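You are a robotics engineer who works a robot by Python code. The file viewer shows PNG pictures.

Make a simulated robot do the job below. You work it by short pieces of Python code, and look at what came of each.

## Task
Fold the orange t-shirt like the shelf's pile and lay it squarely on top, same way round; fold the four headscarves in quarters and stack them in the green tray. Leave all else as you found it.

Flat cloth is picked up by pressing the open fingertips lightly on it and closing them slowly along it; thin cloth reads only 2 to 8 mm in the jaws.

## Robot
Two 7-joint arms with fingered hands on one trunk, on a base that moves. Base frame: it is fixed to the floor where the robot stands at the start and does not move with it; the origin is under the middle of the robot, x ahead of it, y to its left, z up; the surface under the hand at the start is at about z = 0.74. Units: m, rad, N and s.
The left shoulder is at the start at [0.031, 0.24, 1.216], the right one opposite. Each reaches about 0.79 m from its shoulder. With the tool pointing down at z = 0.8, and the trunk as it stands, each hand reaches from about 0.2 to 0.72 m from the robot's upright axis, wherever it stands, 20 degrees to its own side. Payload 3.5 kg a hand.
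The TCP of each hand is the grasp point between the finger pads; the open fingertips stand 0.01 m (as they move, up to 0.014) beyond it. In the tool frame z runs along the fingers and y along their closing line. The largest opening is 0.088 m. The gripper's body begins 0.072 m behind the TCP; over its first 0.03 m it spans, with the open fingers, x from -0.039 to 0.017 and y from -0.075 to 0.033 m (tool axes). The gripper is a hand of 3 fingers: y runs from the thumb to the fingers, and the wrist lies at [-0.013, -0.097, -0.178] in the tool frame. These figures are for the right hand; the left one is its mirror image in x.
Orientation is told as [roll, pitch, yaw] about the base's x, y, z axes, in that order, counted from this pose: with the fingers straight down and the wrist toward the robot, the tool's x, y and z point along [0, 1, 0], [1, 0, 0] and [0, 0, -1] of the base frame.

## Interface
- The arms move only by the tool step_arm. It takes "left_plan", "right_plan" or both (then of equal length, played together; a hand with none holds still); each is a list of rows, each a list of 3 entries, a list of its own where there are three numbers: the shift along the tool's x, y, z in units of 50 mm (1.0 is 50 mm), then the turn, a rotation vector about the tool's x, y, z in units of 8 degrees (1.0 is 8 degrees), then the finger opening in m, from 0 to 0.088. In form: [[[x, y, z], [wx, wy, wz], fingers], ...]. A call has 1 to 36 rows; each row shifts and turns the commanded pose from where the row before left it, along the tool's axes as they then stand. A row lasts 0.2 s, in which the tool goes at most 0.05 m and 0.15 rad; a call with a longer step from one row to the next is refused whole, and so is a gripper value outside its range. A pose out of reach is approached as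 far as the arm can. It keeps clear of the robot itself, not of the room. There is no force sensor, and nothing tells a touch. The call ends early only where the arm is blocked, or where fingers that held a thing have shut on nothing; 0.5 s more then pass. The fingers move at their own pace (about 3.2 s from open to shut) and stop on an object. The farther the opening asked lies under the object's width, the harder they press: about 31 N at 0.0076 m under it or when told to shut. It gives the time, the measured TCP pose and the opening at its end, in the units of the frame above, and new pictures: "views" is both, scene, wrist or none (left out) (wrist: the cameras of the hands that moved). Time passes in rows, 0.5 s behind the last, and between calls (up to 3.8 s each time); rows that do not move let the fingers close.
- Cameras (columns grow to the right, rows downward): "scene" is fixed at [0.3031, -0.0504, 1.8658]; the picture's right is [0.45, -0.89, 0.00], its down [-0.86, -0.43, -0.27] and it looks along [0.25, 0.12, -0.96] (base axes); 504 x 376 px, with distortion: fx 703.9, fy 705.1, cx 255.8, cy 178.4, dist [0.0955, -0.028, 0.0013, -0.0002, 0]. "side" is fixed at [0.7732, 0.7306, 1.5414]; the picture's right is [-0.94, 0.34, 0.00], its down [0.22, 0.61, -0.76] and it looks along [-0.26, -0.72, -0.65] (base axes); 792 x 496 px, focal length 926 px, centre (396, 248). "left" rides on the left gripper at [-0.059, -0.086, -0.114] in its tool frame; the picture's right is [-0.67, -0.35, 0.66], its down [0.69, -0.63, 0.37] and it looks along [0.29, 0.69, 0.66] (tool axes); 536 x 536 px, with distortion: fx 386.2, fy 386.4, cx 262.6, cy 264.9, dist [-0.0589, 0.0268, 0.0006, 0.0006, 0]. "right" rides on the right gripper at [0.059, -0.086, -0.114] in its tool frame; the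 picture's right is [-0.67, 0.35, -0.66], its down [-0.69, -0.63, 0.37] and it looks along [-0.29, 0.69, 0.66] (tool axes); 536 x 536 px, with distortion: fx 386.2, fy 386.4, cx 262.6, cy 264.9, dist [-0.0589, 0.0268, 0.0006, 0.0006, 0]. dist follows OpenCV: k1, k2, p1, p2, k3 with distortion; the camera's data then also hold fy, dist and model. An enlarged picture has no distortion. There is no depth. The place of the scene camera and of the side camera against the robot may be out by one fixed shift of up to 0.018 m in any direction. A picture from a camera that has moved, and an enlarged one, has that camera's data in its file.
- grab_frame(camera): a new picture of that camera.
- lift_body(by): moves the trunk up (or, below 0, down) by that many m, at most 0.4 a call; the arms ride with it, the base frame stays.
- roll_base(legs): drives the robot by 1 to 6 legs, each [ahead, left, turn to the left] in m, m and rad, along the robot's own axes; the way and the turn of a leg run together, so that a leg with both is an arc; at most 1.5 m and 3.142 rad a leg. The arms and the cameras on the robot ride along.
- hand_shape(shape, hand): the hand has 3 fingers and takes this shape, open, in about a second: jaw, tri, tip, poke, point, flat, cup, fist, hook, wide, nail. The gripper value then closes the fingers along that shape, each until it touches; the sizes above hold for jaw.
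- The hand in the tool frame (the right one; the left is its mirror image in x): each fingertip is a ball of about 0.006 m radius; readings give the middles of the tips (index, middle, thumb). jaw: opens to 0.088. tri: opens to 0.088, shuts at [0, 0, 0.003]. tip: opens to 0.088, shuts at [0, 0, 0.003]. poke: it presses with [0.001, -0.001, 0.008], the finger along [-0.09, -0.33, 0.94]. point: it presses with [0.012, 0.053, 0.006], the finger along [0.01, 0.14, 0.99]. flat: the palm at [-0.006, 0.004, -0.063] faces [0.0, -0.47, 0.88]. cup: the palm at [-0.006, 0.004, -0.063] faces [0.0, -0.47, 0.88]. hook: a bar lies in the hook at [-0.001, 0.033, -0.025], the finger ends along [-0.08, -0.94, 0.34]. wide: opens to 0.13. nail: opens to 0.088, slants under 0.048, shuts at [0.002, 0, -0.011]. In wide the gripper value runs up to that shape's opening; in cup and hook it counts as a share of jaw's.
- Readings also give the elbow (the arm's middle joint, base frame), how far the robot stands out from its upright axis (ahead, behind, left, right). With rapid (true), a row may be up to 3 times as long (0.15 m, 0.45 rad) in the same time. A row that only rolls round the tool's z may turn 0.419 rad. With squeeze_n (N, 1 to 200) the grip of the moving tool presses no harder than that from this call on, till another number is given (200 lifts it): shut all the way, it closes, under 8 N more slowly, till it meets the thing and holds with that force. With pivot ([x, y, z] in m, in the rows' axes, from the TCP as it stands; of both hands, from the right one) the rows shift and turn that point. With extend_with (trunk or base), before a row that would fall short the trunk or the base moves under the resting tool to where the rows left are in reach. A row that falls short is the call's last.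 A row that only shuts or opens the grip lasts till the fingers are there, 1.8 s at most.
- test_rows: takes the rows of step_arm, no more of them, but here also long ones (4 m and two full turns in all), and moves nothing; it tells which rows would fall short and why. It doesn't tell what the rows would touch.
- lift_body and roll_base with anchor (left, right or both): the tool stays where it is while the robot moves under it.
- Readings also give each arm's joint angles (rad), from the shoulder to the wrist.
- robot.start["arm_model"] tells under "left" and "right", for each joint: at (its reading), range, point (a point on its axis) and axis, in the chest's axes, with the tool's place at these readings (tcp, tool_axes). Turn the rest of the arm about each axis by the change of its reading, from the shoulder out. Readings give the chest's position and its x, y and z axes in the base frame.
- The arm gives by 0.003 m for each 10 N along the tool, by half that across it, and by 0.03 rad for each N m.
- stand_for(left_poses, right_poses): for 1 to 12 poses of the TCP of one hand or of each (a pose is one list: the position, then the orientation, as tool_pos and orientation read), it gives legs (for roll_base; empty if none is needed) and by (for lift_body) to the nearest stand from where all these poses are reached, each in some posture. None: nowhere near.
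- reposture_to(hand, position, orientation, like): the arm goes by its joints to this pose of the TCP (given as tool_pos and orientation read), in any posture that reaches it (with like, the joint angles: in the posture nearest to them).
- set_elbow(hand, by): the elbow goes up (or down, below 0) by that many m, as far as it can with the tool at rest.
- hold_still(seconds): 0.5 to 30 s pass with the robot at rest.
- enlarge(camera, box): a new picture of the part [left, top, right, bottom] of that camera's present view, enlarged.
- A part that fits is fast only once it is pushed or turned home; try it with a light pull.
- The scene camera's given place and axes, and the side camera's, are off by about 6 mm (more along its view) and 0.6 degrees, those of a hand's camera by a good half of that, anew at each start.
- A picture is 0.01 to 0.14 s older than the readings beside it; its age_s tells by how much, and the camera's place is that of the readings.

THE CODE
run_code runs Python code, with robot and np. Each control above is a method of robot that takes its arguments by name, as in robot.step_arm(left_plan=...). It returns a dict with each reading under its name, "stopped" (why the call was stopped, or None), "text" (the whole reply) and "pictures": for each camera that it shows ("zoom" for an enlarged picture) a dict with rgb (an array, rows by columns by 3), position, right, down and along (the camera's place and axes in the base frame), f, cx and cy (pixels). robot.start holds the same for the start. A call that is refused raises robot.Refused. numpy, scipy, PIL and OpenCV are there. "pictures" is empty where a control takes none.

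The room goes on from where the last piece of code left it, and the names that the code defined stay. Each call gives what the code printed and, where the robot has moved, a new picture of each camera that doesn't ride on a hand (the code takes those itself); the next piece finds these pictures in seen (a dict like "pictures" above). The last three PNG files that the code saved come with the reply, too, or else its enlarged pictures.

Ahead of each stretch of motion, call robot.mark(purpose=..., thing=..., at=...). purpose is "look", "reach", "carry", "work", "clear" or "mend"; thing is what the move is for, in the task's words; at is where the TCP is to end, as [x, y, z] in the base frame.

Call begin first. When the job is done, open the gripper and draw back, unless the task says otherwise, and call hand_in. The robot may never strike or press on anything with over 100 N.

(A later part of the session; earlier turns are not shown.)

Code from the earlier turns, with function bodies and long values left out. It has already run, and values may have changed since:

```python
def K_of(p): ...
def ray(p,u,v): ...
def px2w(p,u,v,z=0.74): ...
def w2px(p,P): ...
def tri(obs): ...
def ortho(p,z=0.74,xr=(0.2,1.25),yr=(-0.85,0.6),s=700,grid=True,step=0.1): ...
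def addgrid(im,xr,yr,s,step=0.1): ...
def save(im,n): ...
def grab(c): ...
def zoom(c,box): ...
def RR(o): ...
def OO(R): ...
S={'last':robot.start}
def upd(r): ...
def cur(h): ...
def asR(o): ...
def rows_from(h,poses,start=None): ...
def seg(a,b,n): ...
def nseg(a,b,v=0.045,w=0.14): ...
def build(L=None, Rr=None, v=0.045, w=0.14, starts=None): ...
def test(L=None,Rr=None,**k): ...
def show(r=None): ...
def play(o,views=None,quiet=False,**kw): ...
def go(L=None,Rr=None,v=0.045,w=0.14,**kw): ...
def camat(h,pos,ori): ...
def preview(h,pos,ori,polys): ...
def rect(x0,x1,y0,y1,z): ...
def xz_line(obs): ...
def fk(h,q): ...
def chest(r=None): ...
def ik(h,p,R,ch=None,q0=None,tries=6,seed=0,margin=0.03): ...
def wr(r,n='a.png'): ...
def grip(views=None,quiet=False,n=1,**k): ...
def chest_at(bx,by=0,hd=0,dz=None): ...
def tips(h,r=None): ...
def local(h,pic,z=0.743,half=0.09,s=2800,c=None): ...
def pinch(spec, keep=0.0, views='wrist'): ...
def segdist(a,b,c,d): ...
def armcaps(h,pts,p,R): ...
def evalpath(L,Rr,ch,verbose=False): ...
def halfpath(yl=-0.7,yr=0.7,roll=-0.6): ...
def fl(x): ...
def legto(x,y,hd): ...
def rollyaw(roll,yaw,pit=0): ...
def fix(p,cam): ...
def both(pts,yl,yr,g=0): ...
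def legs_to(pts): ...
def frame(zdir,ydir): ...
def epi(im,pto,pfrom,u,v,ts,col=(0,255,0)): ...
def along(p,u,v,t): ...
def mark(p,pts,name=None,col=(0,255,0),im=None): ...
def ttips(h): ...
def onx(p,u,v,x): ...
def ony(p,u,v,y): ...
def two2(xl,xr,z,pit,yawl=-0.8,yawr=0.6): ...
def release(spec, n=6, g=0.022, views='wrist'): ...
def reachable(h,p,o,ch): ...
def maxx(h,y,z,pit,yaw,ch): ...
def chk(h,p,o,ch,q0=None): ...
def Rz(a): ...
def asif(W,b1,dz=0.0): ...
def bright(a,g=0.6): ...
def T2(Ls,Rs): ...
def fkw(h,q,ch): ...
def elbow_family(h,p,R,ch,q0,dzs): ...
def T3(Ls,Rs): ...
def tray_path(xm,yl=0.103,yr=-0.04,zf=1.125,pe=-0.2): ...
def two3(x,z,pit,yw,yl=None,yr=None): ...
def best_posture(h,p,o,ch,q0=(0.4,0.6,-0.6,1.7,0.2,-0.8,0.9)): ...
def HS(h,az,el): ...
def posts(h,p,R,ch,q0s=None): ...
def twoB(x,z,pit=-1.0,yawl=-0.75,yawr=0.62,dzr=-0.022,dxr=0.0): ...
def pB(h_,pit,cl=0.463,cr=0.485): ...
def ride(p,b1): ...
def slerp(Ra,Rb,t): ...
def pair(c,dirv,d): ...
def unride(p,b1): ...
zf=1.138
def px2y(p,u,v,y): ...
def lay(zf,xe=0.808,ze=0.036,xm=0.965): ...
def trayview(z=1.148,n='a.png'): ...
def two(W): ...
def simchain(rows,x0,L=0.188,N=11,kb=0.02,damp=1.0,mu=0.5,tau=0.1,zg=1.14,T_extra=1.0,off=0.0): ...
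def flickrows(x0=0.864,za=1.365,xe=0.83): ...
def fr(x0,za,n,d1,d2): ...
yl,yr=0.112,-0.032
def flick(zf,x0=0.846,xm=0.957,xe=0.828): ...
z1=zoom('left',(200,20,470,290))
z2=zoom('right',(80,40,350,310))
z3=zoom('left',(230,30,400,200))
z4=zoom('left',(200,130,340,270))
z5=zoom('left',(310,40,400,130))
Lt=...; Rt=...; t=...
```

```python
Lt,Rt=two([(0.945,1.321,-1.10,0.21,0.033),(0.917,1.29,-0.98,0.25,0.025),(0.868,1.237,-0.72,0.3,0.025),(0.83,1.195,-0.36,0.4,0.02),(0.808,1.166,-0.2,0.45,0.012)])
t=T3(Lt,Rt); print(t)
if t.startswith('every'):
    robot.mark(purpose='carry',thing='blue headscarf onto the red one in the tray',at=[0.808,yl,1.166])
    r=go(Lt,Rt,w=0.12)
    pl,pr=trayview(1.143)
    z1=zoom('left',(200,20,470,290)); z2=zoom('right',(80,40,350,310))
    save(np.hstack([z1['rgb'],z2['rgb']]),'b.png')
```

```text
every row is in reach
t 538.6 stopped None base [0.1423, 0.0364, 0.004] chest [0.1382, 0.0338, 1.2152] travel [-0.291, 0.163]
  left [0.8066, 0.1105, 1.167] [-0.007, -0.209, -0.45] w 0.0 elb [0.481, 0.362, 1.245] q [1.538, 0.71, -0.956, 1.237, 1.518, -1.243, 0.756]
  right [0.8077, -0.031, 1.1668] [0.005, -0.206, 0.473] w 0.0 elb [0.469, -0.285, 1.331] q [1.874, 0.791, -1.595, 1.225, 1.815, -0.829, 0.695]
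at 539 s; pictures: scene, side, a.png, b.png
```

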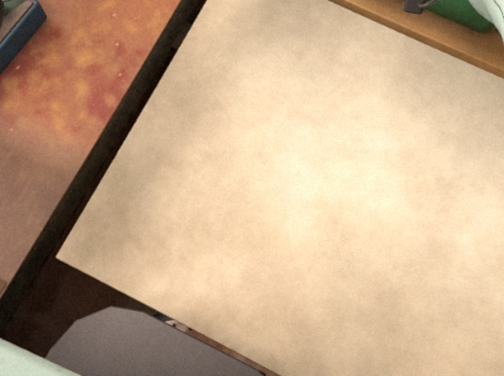

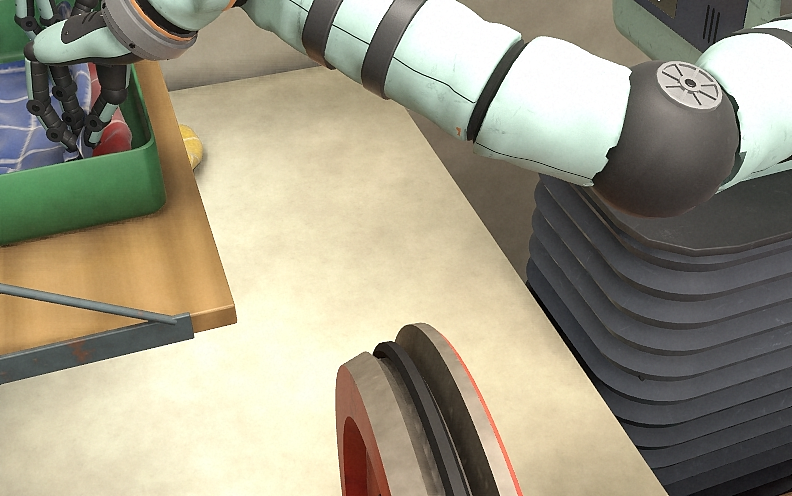

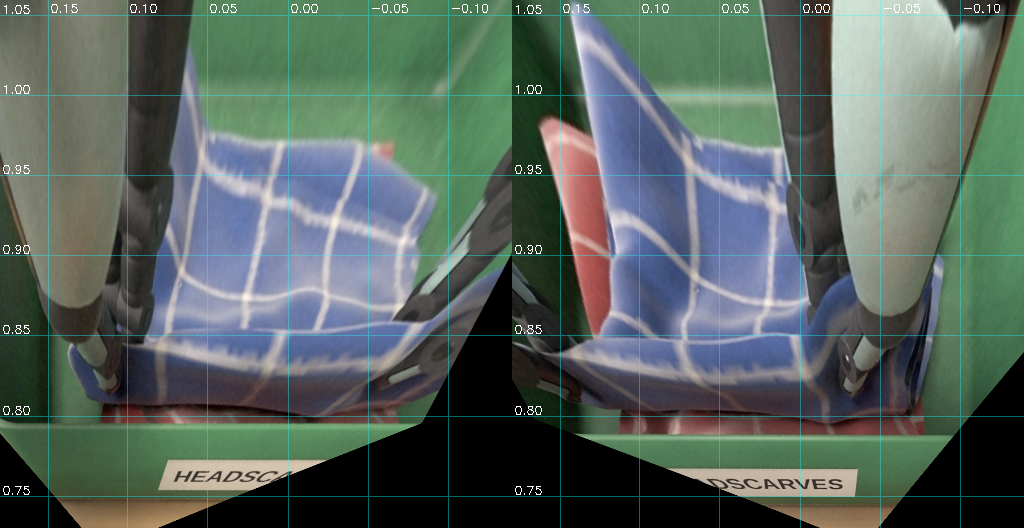

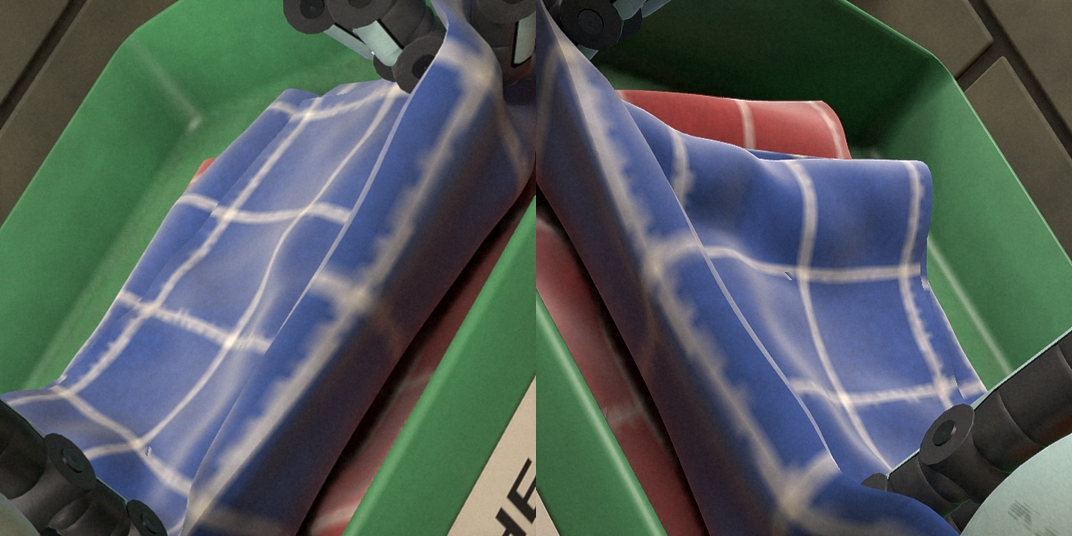

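```python
z3=zoom('left',(260,30,410,180)); z4=zoom('left',(205,130,325,250)); save(np.hstack([bright(z3['rgb'],0.8),bright(z4['rgb'],0.8)]),'a.png')
z5=zoom('right',(190,300,370,480)); z6=zoom('right',(220,100,340,270)); save(np.hstack([bright(z5['rgb'],0.5),bright(z6['rgb'],0.7)]),'b.png')
for nm,a,b in (('y1 s.15',(138,444),(806-536,275)),('y1 s.2',(64,393),(907-536,272)),('y2 s.15',(229,340),(845-536,399)),('y2 s.2',(143,309),(940-536,388)),('y2 low hem',(122,296),(973-536,397))):
    P,e=tri([(z1,*a),(z2,*b)]);print(nm,P.round(3),e.round(4))
```

```text
y1 s.15 [0.891 0.066 1.142] [0.0001 0.0001]
y1 s.2 [0.934 0.059 1.155] [0.0003 0.0003]
y2 s.15 [0.882 0.023 1.137] [0.001 0.001]
y2 s.2 [0.931 0.016 1.145] [0.002 0.002]
y2 low hem [0.953 0.01  1.145] [0.0026 0.0026]
at 539 s; pictures: a.png, b.png
```

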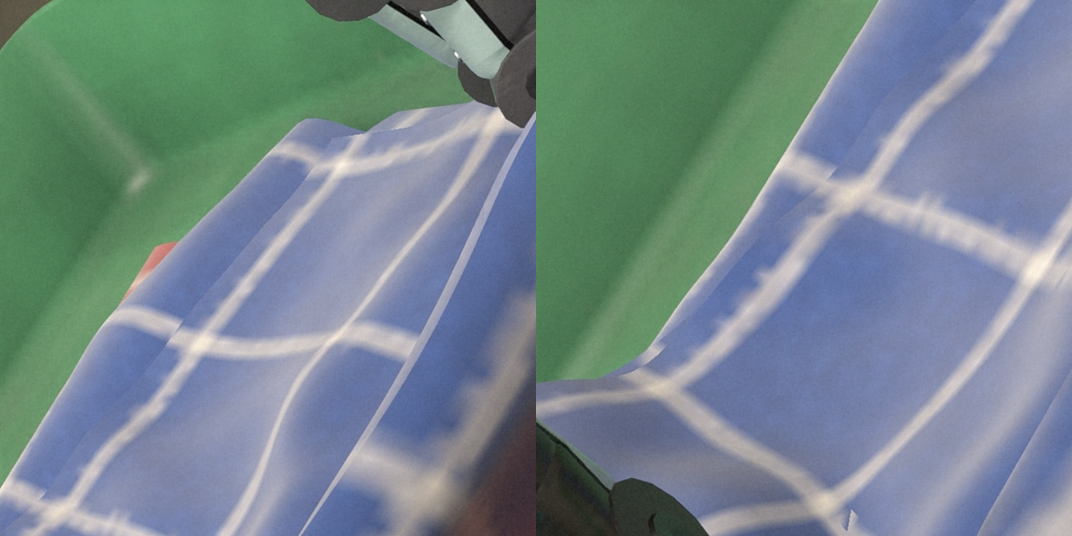

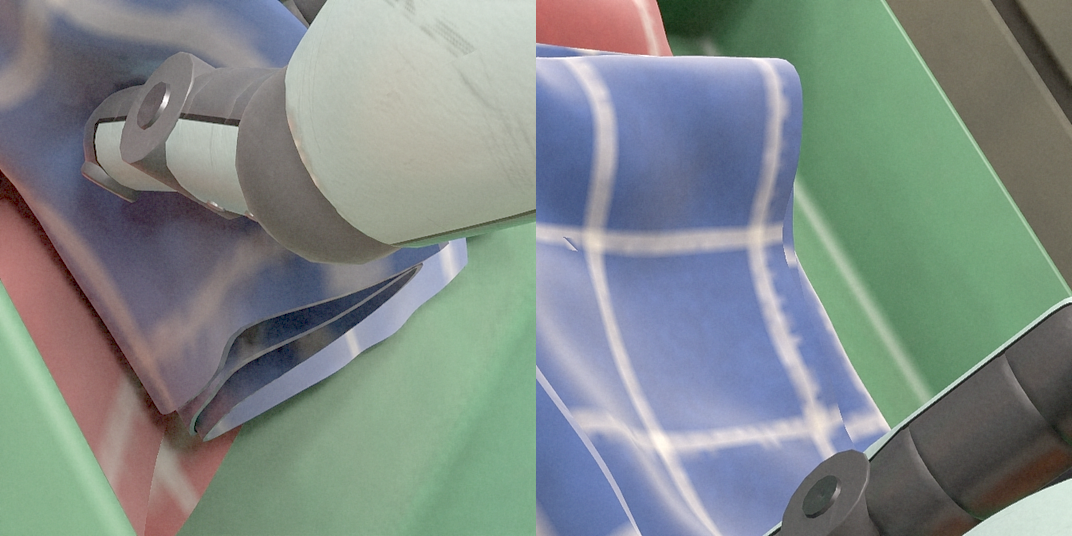

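```python
robot.mark(purpose='clear',thing='blue headscarf',at=[0.76,0.14,1.27])
spec={'left':((-0.003,0,0.006),[((-0.008,0,0.03),None,0.022,2),((-0.02,0.01,0.065),(0,-0.1,-0.45),0.022,2),((-0.046,0.03,0.095),(0,0,-0.45),0.022,2)]),
      'right':((-0.003,0,0.006),[((-0.008,0,0.03),None,0.022,2),((-0.02,-0.02,0.065),(0,-0.1,0.47),0.022,2),((-0.046,-0.05,0.095),(0,0,0.47),0.022,2)])}
r=release(spec,n=6,g=0.02)
```

```text
t 542.2 stopped None base [0.1423, 0.0364, 0.004] chest [0.1374, 0.0337, 1.2155] travel [-0.291, 0.163]
  left [0.7597, 0.1445, 1.2634] [0.003, 0.002, -0.45] w 0.0224 elb [0.471, 0.356, 1.316] q [1.766, 0.764, -0.949, 1.121, 1.934, -1.696, 0.812]
  right [0.7602, -0.0826, 1.2617] [-0.005, 0.007, 0.469] w 0.0228 elb [0.444, -0.295, 1.38] q [2.039, 0.878, -1.539, 1.136, 2.243, -1.326, 0.616]
at 542 s; pictures: scene, side
```

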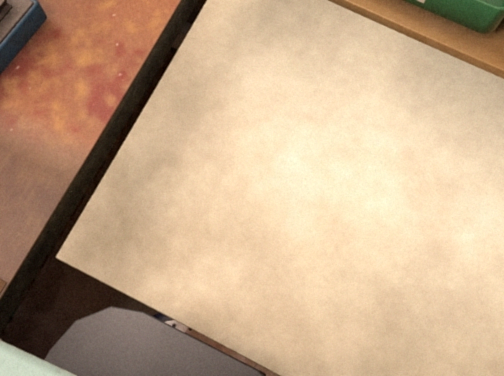

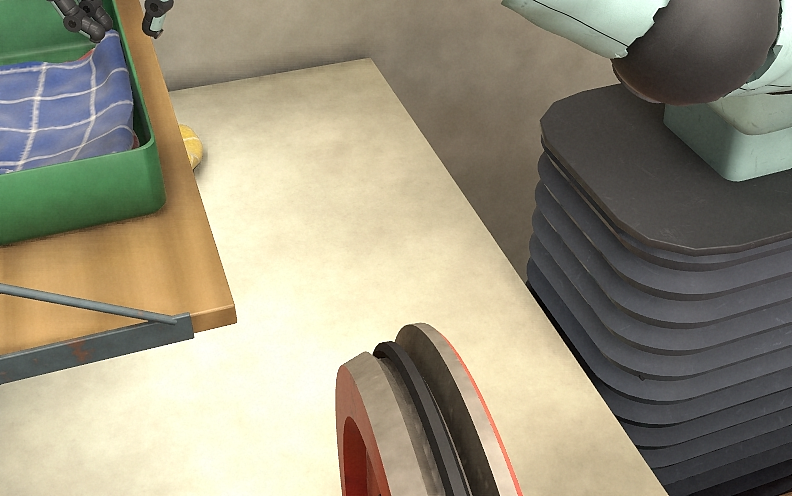

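```python
pl,pr=trayview(1.145)
save(np.hstack([pl['rgb'],pr['rgb']]),'b.png')
zd=zoom('side',(0,0,200,200)); save(zd['rgb'],'c.png')
```

```text
at 542 s; pictures: a.png, b.png, c.png
```

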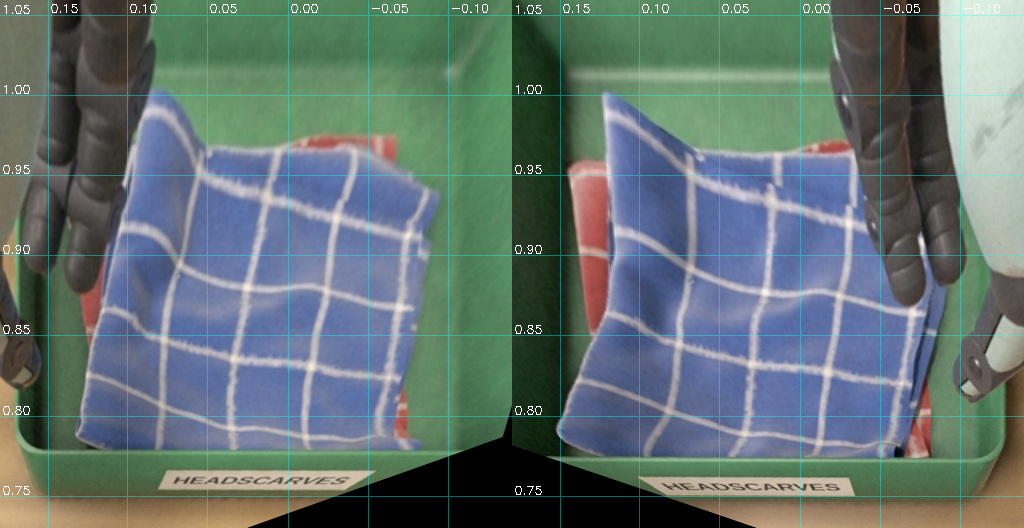

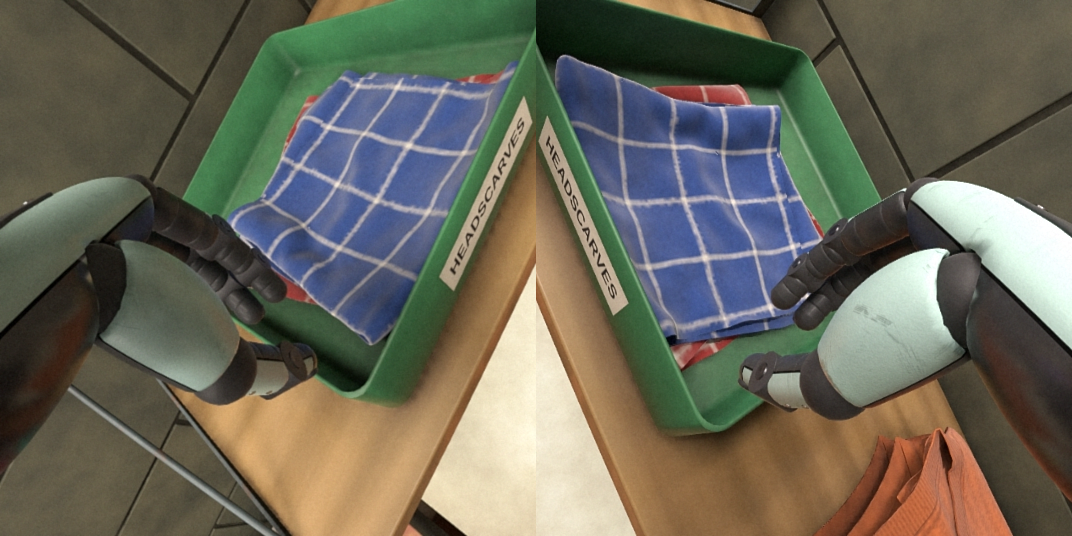

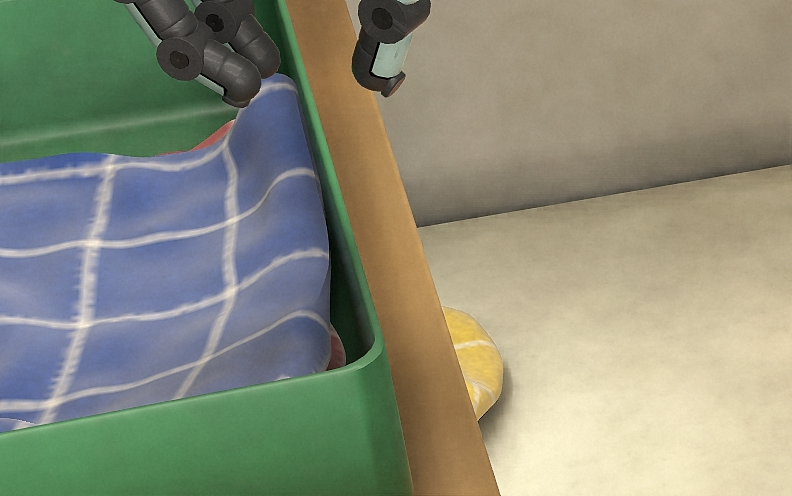

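```python
def slidepath(zp,x0=0.888,x1=0.914,yL=0.075,yR=-0.035,pit=-0.4,yw=0.28):
    W=[(0.85,1.235,-0.3,0.04),(x0,1.18,pit,0.03),(x0,zp,pit,0.012),(x1,zp,pit,0.007),(x1-0.003,zp+0.035,pit,0.015)]
    return [((x,yL,z),(0,p,-yw),0.022,v) for x,z,p,v in W],[((x,yR,z),(0,p,yw+0.03),0.022,v) for x,z,p,v in W]
Ls,Rs=slidepath(1.141,yL=0.08,yR=-0.04,yw=0.32)
print(T3(Ls,Rs)); print(evalpath(Ls,Rs,chest()))
R=asR(Ls[2][1]); print(np.array(Ls[2][0])+ttips('left')@R.T, np.array(Ls[2][0])+R@np.array([-0.059,-0.086,-0.114]))
```

```text
every row is in reach
[(np.float64(0.0), np.float64(0.0), np.float64(0.034)), (np.float64(0.0), np.float64(0.0), np.float64(0.039)), (np.float64(0.0), np.float64(0.0), np.float64(0.039)), (np.float64(0.0), np.float64(0.0), np.float64(0.039)), (np.float64(0.0), np.float64(0.0), np.float64(0.039))]
[[0.9026 0.0696 1.144 ]
 [0.9072 0.0827 1.1441]
 [0.8726 0.0853 1.1328]] [0.7521 0.0629 1.2125]
at 542 s; pictures: scene, side
```

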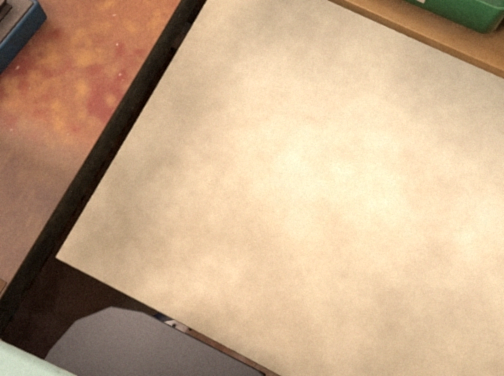

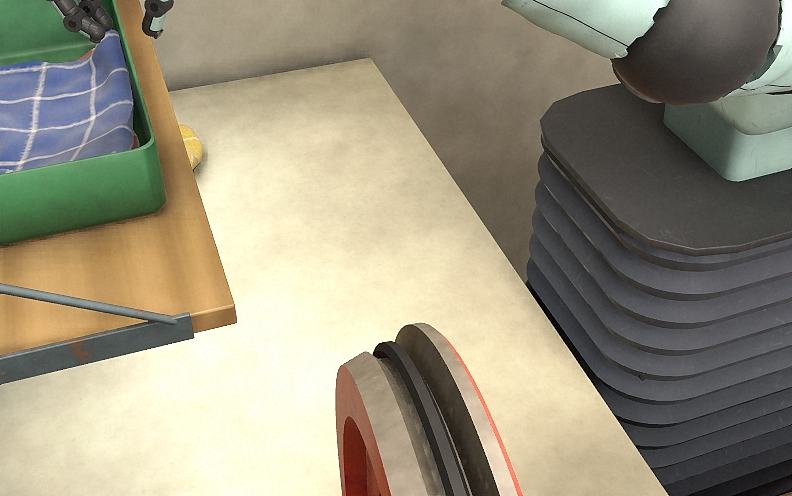

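```python
Ls,Rs=slidepath(1.1425,yL=0.075,yR=-0.045,yw=0.32)
robot.mark(purpose='work',thing='stack of headscarves (slide it off the tray wall)',at=[0.914,0.075,1.1425])
r=go(Ls,Rs)
pl,pr=trayview(1.143)
zd=zoom('side',(0,0,200,200)); save(zd['rgb'],'c.png')
```

```text
t 546.8 stopped None base [0.1423, 0.0364, 0.004] chest [0.1383, 0.0334, 1.216] travel [-0.291, 0.163]
  left [0.9147, 0.0748, 1.1768] [0.002, -0.398, -0.319] w 0.0204 elb [0.49, 0.217, 1.267] q [1.735, 0.264, -0.942, 0.316, 1.405, -0.81, 0.309]
  right [0.9111, -0.0445, 1.1781] [0.002, -0.4, 0.356] w 0.0213 elb [0.493, -0.212, 1.286] q [1.777, 0.51, -1.477, 0.604, 1.833, -0.675, 0.356]
at 547 s; pictures: scene, side, a.png, c.png
```

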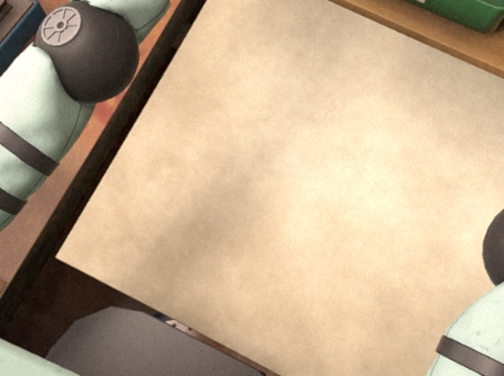

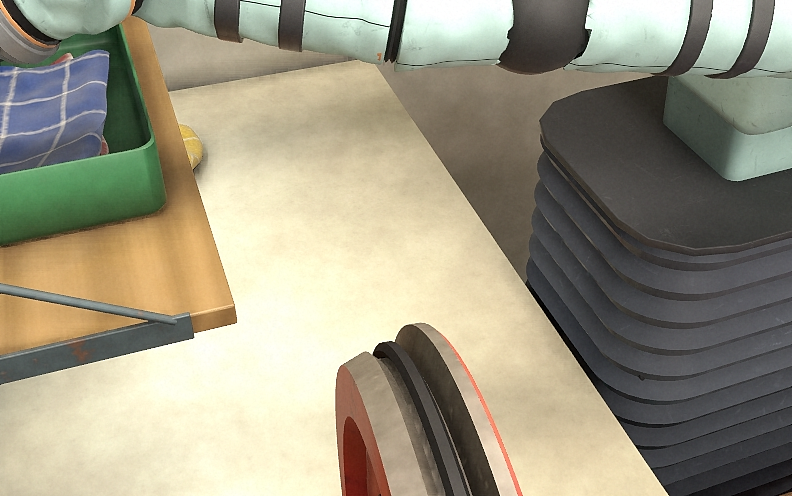

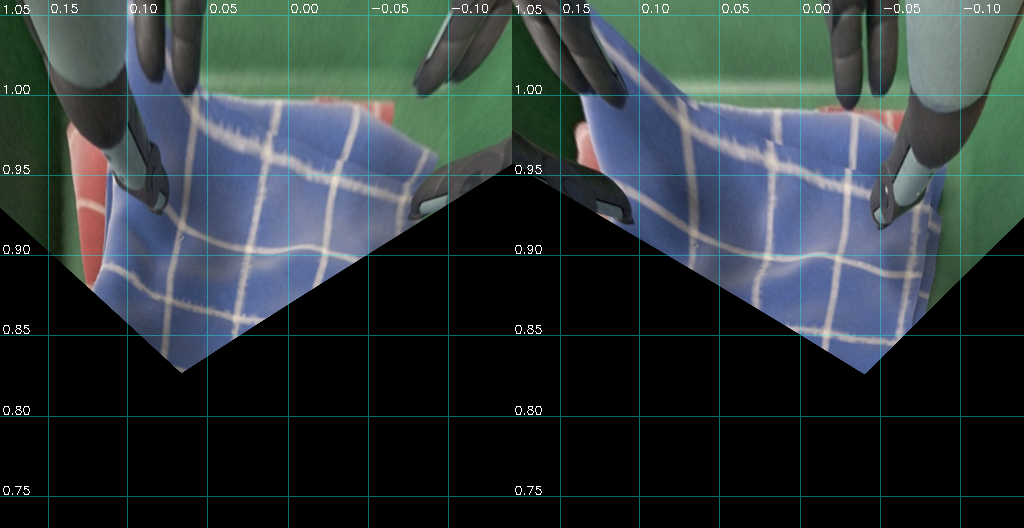

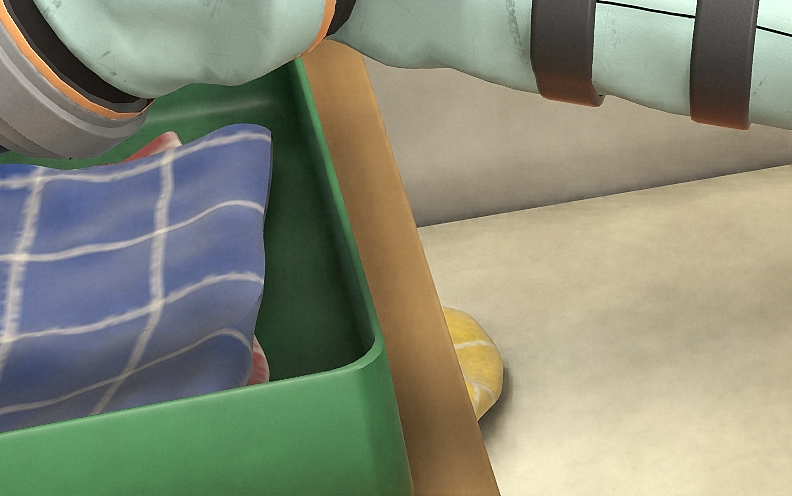

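```python
Lw=[((0.86,0.10,1.24),(0,-0.25,-0.38),0.022),((0.76,0.14,1.27),(0,-0.1,-0.45),0.03)]
Rw=[((0.86,-0.06,1.24),(0,-0.25,0.4),0.022),((0.76,-0.09,1.27),(0,-0.1,0.45),0.03)]
Lw2=[((0.64,0.17,1.25),(0,-0.4,-0.6),0.04),((0.60,0.18,1.15),(0,-0.6,-0.75),0.044),((0.58,0.18,1.08),(0,-0.7,-0.8),0.044)]
Rw2=[((0.635,-0.20,1.25),(0,-0.3,0.3),0.04),((0.61,-0.34,1.02),(0,-0.45,0.05),0.042),((0.68,-0.44,0.88),(0,-0.5,-0.15),0.042)]
Rw3=[((0.755,-0.475,0.83),(0,-0.5,-0.25),0.042),((0.765,-0.478,0.775),(0,-0.5,-0.25),0.042)]
print(T3(Lw+Lw2,Rw+Rw2)); print(T3(Lw+Lw2+Lw2[-1:]*2,Rw+Rw2+Rw3))
_=evalpath(Lw+Lw2+Lw2[-1:]*2,Rw+Rw2+Rw3,chest(),True)
```

```text
every row is in reach
every row is in reach
(np.float64(0.0), np.float64(0.0), np.float64(0.085)) [0.49 0.28 1.29] [ 0.48 -0.24  1.33] [ 1.74  0.49 -0.89  0.71  1.54 -1.25  0.54] [ 1.89  0.66 -1.45  0.78  1.99 -1.    0.44]
(np.float64(0.0), np.float64(0.0), np.float64(0.158)) [0.47 0.37 1.3 ] [ 0.44 -0.32  1.37] [ 1.69  0.79 -0.85  1.24  1.82 -1.64  0.84] [ 2.    0.96 -1.48  1.27  2.1  -1.22  0.67]
(np.float64(0.0), np.float64(0.0), np.float64(0.319)) [0.39 0.5  1.25] [ 0.3  -0.46  1.36] [ 1.3   1.22 -0.62  2.05  1.65 -1.29  0.96] [ 2.02  1.63 -1.55  2.1   1.72 -1.02  1.06]
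(np.float64(0.0), np.float64(0.0), np.float64(0.375)) [0.32 0.54 1.17] [ 0.25 -0.49  1.3 ] [ 0.71  1.29 -0.43  2.31  1.25 -0.76  0.73] [ 1.39  1.82 -1.83  2.24  0.05 -0.66  2.1 ]
(np.float64(0.0), np.float64(0.0), np.float64(0.377)) [0.28 0.54 1.12] [ 0.33 -0.47  1.21] [ 0.41  1.21 -0.42  2.33  0.96 -0.49  0.57] [ 1.08  1.41 -1.82  1.6  -0.4  -0.74  2.73]
(np.float64(0.0), np.float64(0.0), np.float64(0.378)) [0.28 0.54 1.12] [ 0.39 -0.43  1.14] [ 0.41  1.21 -0.42  2.33  0.96 -0.49  0.57] [ 1.03  1.09 -1.79  1.03 -0.47 -0.54  2.84]
(np.float64(0.0), np.float64(0.0), np.float64(0.379)) [0.28 0.54 1.12] [ 0.38 -0.38  1.06] [ 0.41  1.21 -0.42  2.33  0.96 -0.49  0.57] [ 0.79  0.84 -1.31  0.6  -1.07 -0.32  2.97]
at 547 s; pictures: scene, side
```

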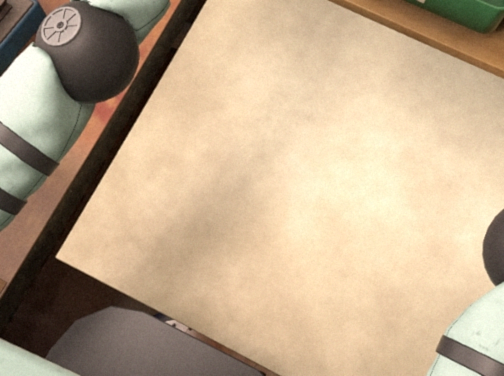

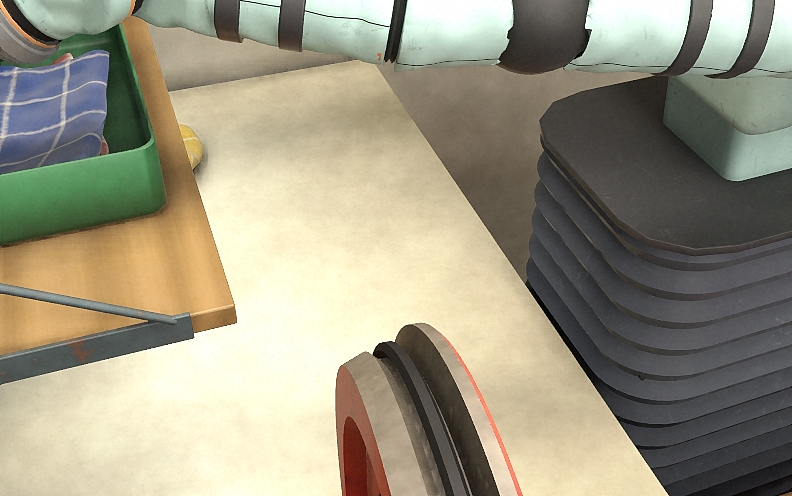

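```python
for endp,endo in (((0.62,0.08,1.12),(0,-0.6,-0.75)),((0.62,0.05,1.08),HS('left',-1.0,-0.2)),((0.64,0.10,1.05),(0,-0.7,-0.6)),((0.62,0.06,1.05),HS('left',-1.2,0.2))):
    q=np.array(S['last']['left_joint angles']);o=build(Lw+[((0.65,0.10,1.24),slerp(asR(Lw[-1][1]),asR(endo),0.4),0.04),(endp,endo,0.044)],None)['left'];E=[]
    for w in o:
        e,q,P=ik('left',w[0],w[1],chest(),q,tries=1);E.append(P[3])
    E=np.array(E);print(endp,E[E[:,1].argmax()].round(2),E[-1].round(2),q.round(2))
```

```text
(0.62, 0.08, 1.12) [0.4  0.47 1.13] [0.4  0.47 1.13] [ 0.95  0.96 -0.74  2.23  0.9  -0.98  1.03]
(0.62, 0.05, 1.08) [0.42 0.47 1.2 ] [0.37 0.41 1.01] [ 0.65  0.61 -0.86  2.25  0.11 -1.35  2.89]
(0.64, 0.1, 1.05) [0.39 0.47 1.12] [0.37 0.47 1.08] [ 0.75  0.91 -0.82  2.19  0.37 -0.86  1.23]
(0.62, 0.06, 1.05) [0.4  0.48 1.16] [0.23 0.33 0.92] [ 0.17  0.25 -0.45  1.99  0.11 -0.26  1.99]
at 547 s; pictures: none, as the robot has not moved
```

```python
robot.mark(purpose='clear',thing='stack of headscarves',at=[0.76,0.14,1.27])
r=go(Lw,Rw,quiet=True)
pl,pr=trayview(1.145,'a.png')
Lw2=[((0.66,0.12,1.25),(0,-0.3,-0.6),0.04),((0.625,0.09,1.18),(0,-0.5,-0.7),0.044),((0.62,0.08,1.12),(0,-0.6,-0.75),0.044)]
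Rw2=[((0.635,-0.19,1.25),(0,-0.3,0.3),0.04),((0.61,-0.34,1.02),(0,-0.4,0.1),0.042),((0.67,-0.44,0.89),(0,-0.4,-0.05),0.042)]
t=T3(Lw2,Rw2);print(t)
if t.startswith('every') and not r['stopped']:
    robot.mark(purpose='reach',thing='yellow headscarf',at=[0.765,-0.478,0.775])
    r=go(Lw2,Rw2,views='wrist')
    save(r['pictures']['right']['rgb'],'b.png'); save(r['pictures']['left']['rgb'],'c.png')
```

```text
every row is in reach
t 553.4 stopped None base [0.1423, 0.0364, 0.004] chest [0.1373, 0.0328, 1.2117] travel [-0.291, 0.163]
  left [0.6205, 0.0792, 1.1204] [-0.002, -0.6, -0.743] w 0.0428 elb [0.402, 0.473, 1.138] q [0.984, 0.976, -0.75, 2.236, 0.908, -0.981, 1.061]
  right [0.6713, -0.4382, 0.8883] [0.003, -0.4, -0.052] w 0.0411 elb [0.308, -0.483, 1.217] q [1.011, 1.499, -1.658, 1.63, -0.414, -0.466, 2.499]
at 553 s; pictures: scene, side, a.png, b.png, c.png
```

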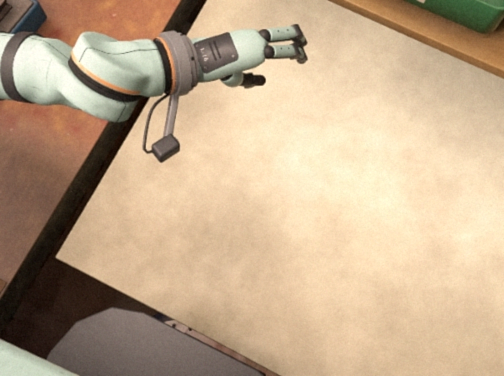

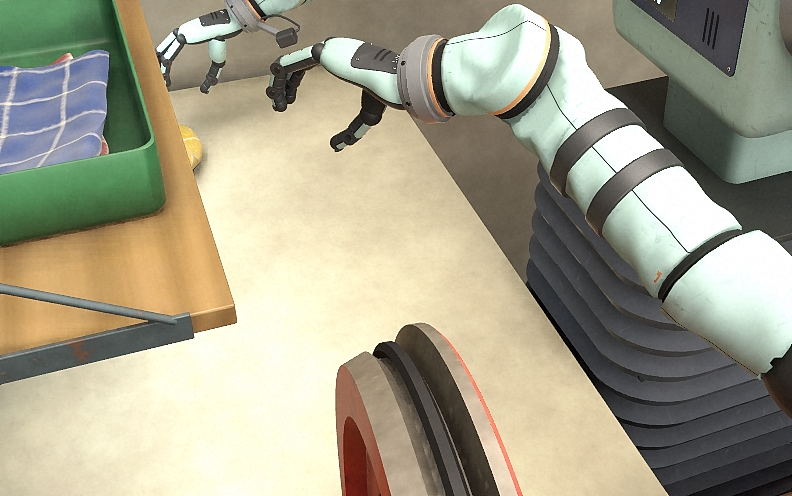

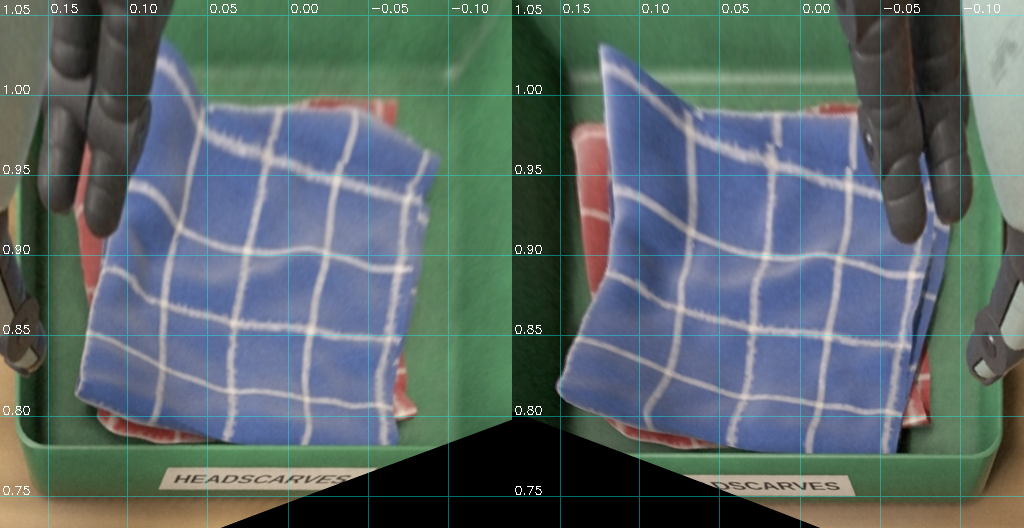

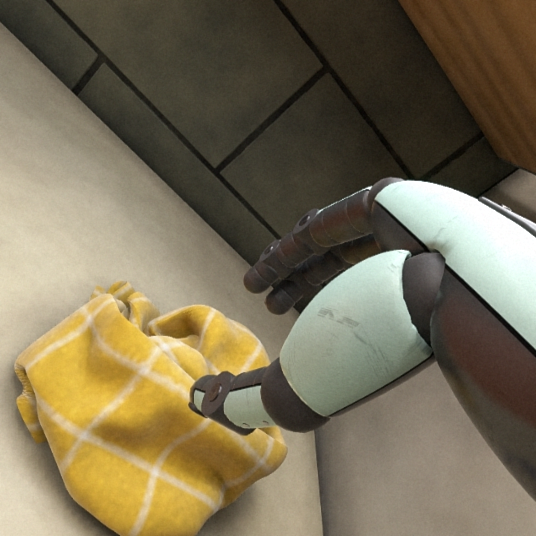

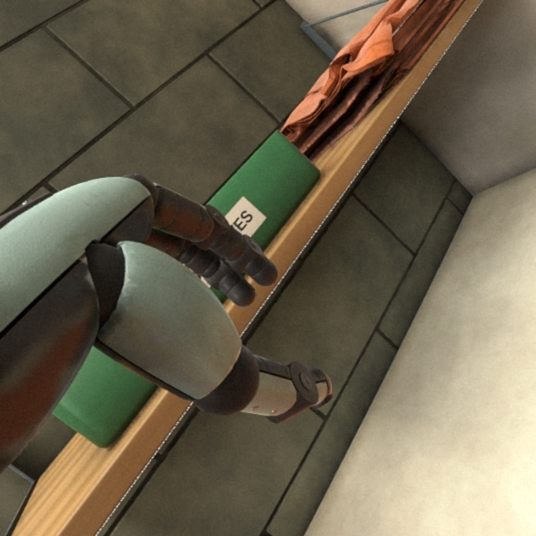

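```python
zr=zoom('right',(0,250,300,536)); save(bright(zr['rgb'],0.8),'a.png')
pr=grab('right')
save(np.hstack([bright(ortho(pr,z,(0.64,0.9),(-0.6,-0.36),2200,True,0.02),0.8) for z in (0.745,0.78)]),'b.png')
zd=zoom('side',(150,100,250,190)); save(zd['rgb'],'c.png')
```

```text
at 553 s; pictures: a.png, b.png, c.png
```

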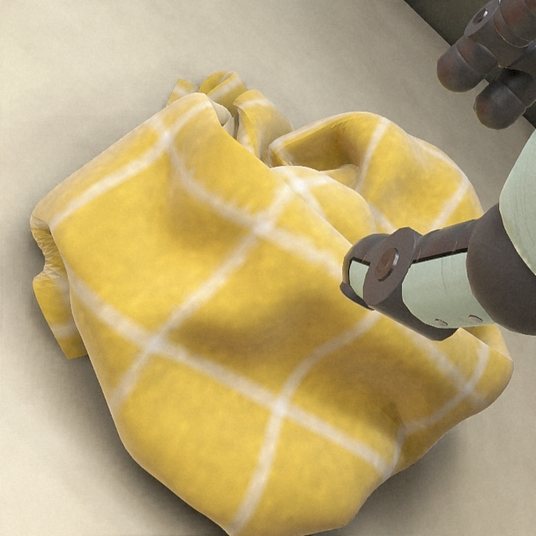

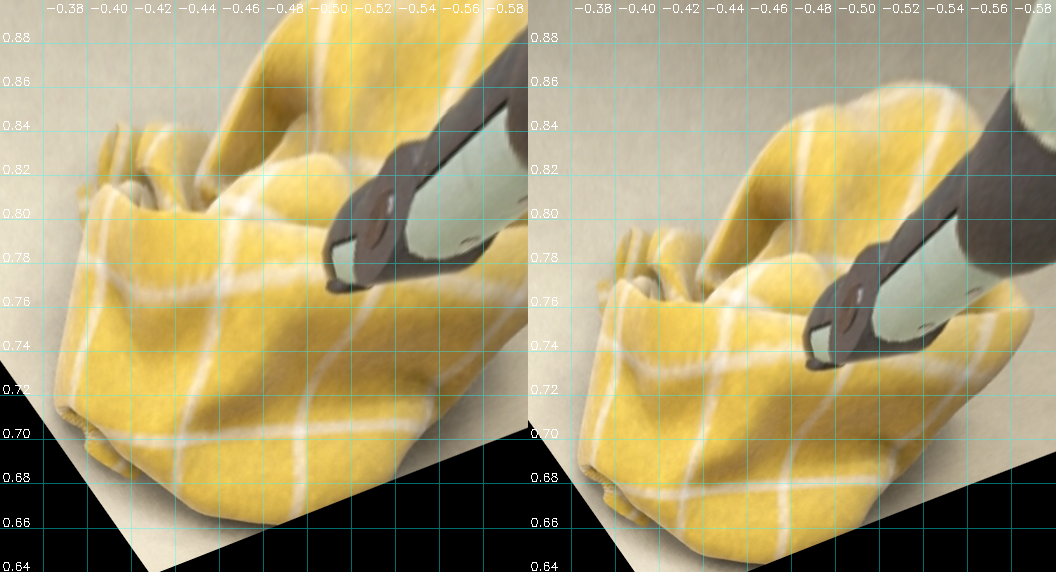

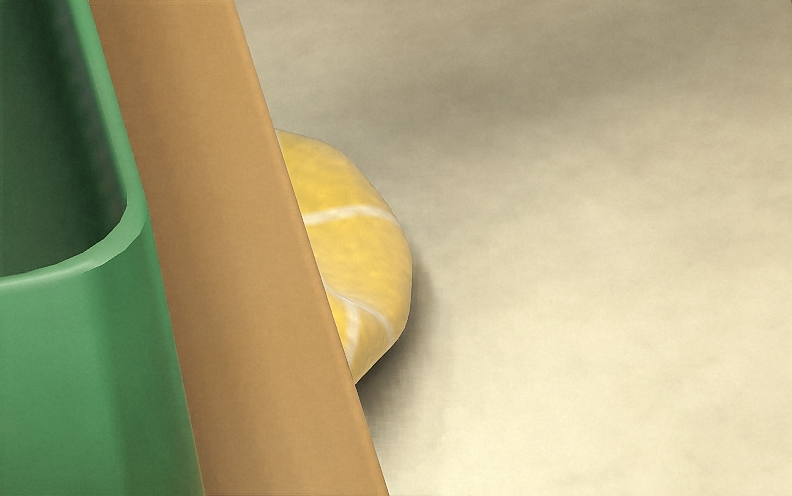

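```python
Zd=fix(zd,'side')
A,e=tri([(zr,153,342),(Zd,352+6*5,305+3*5)]);print(A.round(3),e)
def onray(p,u,v,A,d):
    r=ray(p,u,v);o=np.array(p['position']);b=(o-A)@r;c=(o-A)@(o-A)-d*d;D=b*b-c
    return [ (o+r*(-b+s*np.sqrt(max(D,0)))).round(3) for s in (-1,1)]
print(onray(zr,259,224,A,0.05),onray(zr,283,400,A,0.05))
print(chest()[0])
Rw=[((0.725,-0.455,0.83),(0,-0.3,-0.1),0.042),((0.735,-0.458,0.772),(0,-0.3,-0.1),0.042)]
print(T3(None,Rw))
```

```text
[ 0.679 -0.431  0.767] [0.0053 0.0053]
[array([ 0.704, -0.434,  0.81 ]), array([ 0.72 , -0.44 ,  0.795])] [array([ 0.665, -0.463,  0.803]), array([ 0.687, -0.48 ,  0.773])]
[0.1373 0.0328 1.2117]
every row is in reach
at 553 s; pictures: scene, side
```

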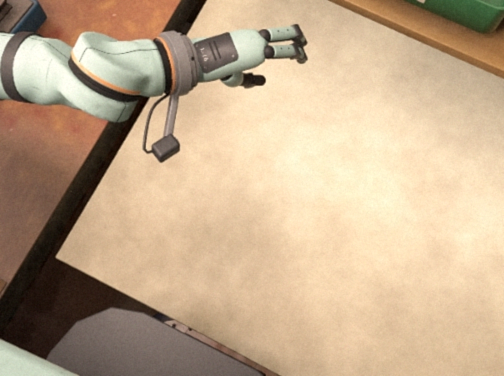

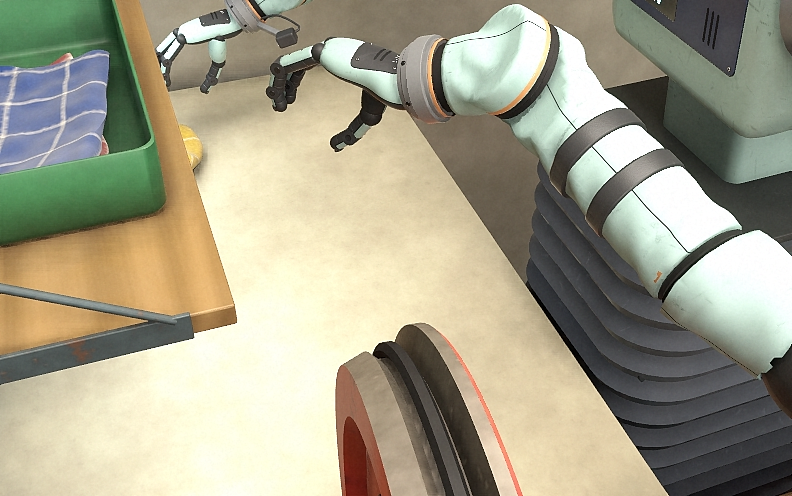

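```python
o=(0,-0.3,-0.1);Pg=np.array([0.73,-0.452,0.773])
a=cur('right');w1=((0.718,-0.45,0.825),o,0.042);w2=(Pg,o,0.042)
ps=seg(a,w1,3)+seg(w1,w2,4)+seg(w2,(Pg,o,0.0),8)+[(Pg,asR(o),0.0)]*3
robot.mark(purpose='reach',thing='yellow headscarf',at=[float(x) for x in Pg])
r=play({'right':ps},views='wrist'); save(bright(r['pictures']['right']['rgb'],0.8),'a.png'); print(ttips('right'))
b3=(-0.04,-0.04,-0.11)
Rw=[((0.715,-0.44,0.86),(0,-0.35,-0.05),0),((0.655,-0.36,1.02),(0,-0.55,0.2),0),((0.635,-0.22,1.18),(0,-0.75,0.55),0)]
print(T3(None,Rw), ride(Rw[-1][0],b3), ride(cur('left')[0],b3))
```

```text
t 560.3 stopped None base [0.1423, 0.0364, 0.004] chest [0.1375, 0.033, 1.2117] travel [-0.291, 0.163]
  left [0.6214, 0.0799, 1.1204] [-0.002, -0.6, -0.743] w 0.0428 elb [0.402, 0.473, 1.138] q [0.984, 0.977, -0.75, 2.234, 0.908, -0.977, 1.059]
  right [0.73, -0.4524, 0.7737] [0.0, -0.302, -0.103] w 0.0 elb [0.364, -0.426, 1.104] q [0.833, 1.044, -1.428, 0.942, -0.592, -0.164, 2.443]
[[ 0.0061  0.0043  0.004 ]
 [-0.0098  0.0037  0.0049]
 [ 0.0002 -0.0076  0.0047]]
every row is in reach [ 0.4203 -0.3508  1.18  ] [ 0.4409 -0.0513  1.1204]
at 560 s; pictures: scene, side, a.png
```

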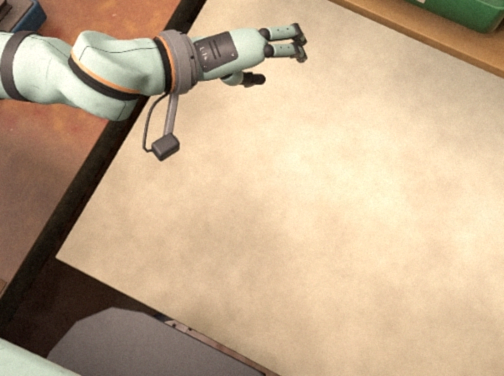

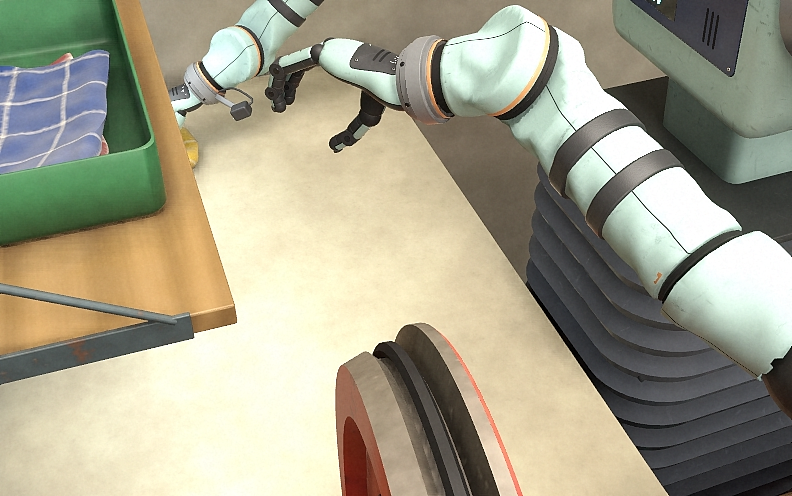

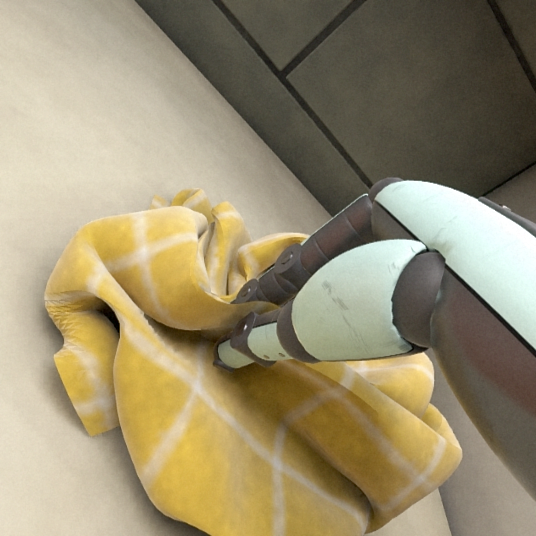

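```python
Rw=[((0.718,-0.445,0.86),(0,-0.35,-0.05),0,0.025),((0.645,-0.38,1.02),(0,-0.55,0.2),0,0.04),((0.63,-0.15,1.24),(0,-0.8,0.6),0,0.04)]
t=T3(None,Rw);print(t)
q=np.array(S['last']['right_joint angles'])
for w in Rw:
    e,q,P=ik('right',w[0],w[1],chest(),q,tries=1);print(q.round(2),P[3].round(2),ride(P[3],b3).round(2))
if t.startswith('every'):
    robot.mark(purpose='carry',thing='yellow headscarf out to the free table',at=[0.5,-0.03,1.27])
    r=go(None,Rw,views='wrist')
    save(r['pictures']['right']['rgb'],'a.png'); save(grab('left')['rgb'],'b.png')
```

```text
every row is in reach
[ 1.01  1.31 -1.62  1.33 -0.4  -0.28  2.41] [ 0.35 -0.46  1.18] [ 0.11 -0.56  1.18]
[ 1.    1.8  -1.44  1.98 -0.67 -0.33  2.54] [ 0.25 -0.5   1.28] [ 0.   -0.58  1.28]
[ 1.55  1.72 -1.3   2.29  0.5  -0.36  1.58] [ 0.28 -0.48  1.31] [ 0.04 -0.57  1.31]
t 564.3 stopped None base [0.1423, 0.0364, 0.004] chest [0.1363, 0.0332, 1.2147] travel [-0.291, 0.163]
  left [0.6213, 0.0801, 1.1204] [-0.002, -0.6, -0.743] w 0.0428 elb [0.4, 0.473, 1.139] q [0.976, 0.972, -0.754, 2.229, 0.899, -0.97, 1.054]
  right [0.629, -0.1502, 1.2405] [0.002, -0.803, 0.599] w 0.0 elb [0.274, -0.476, 1.327] q [1.721, 1.728, -1.506, 2.3, 0.349, -0.346, 1.724]
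at 565 s; pictures: scene, side, a.png, b.png
```

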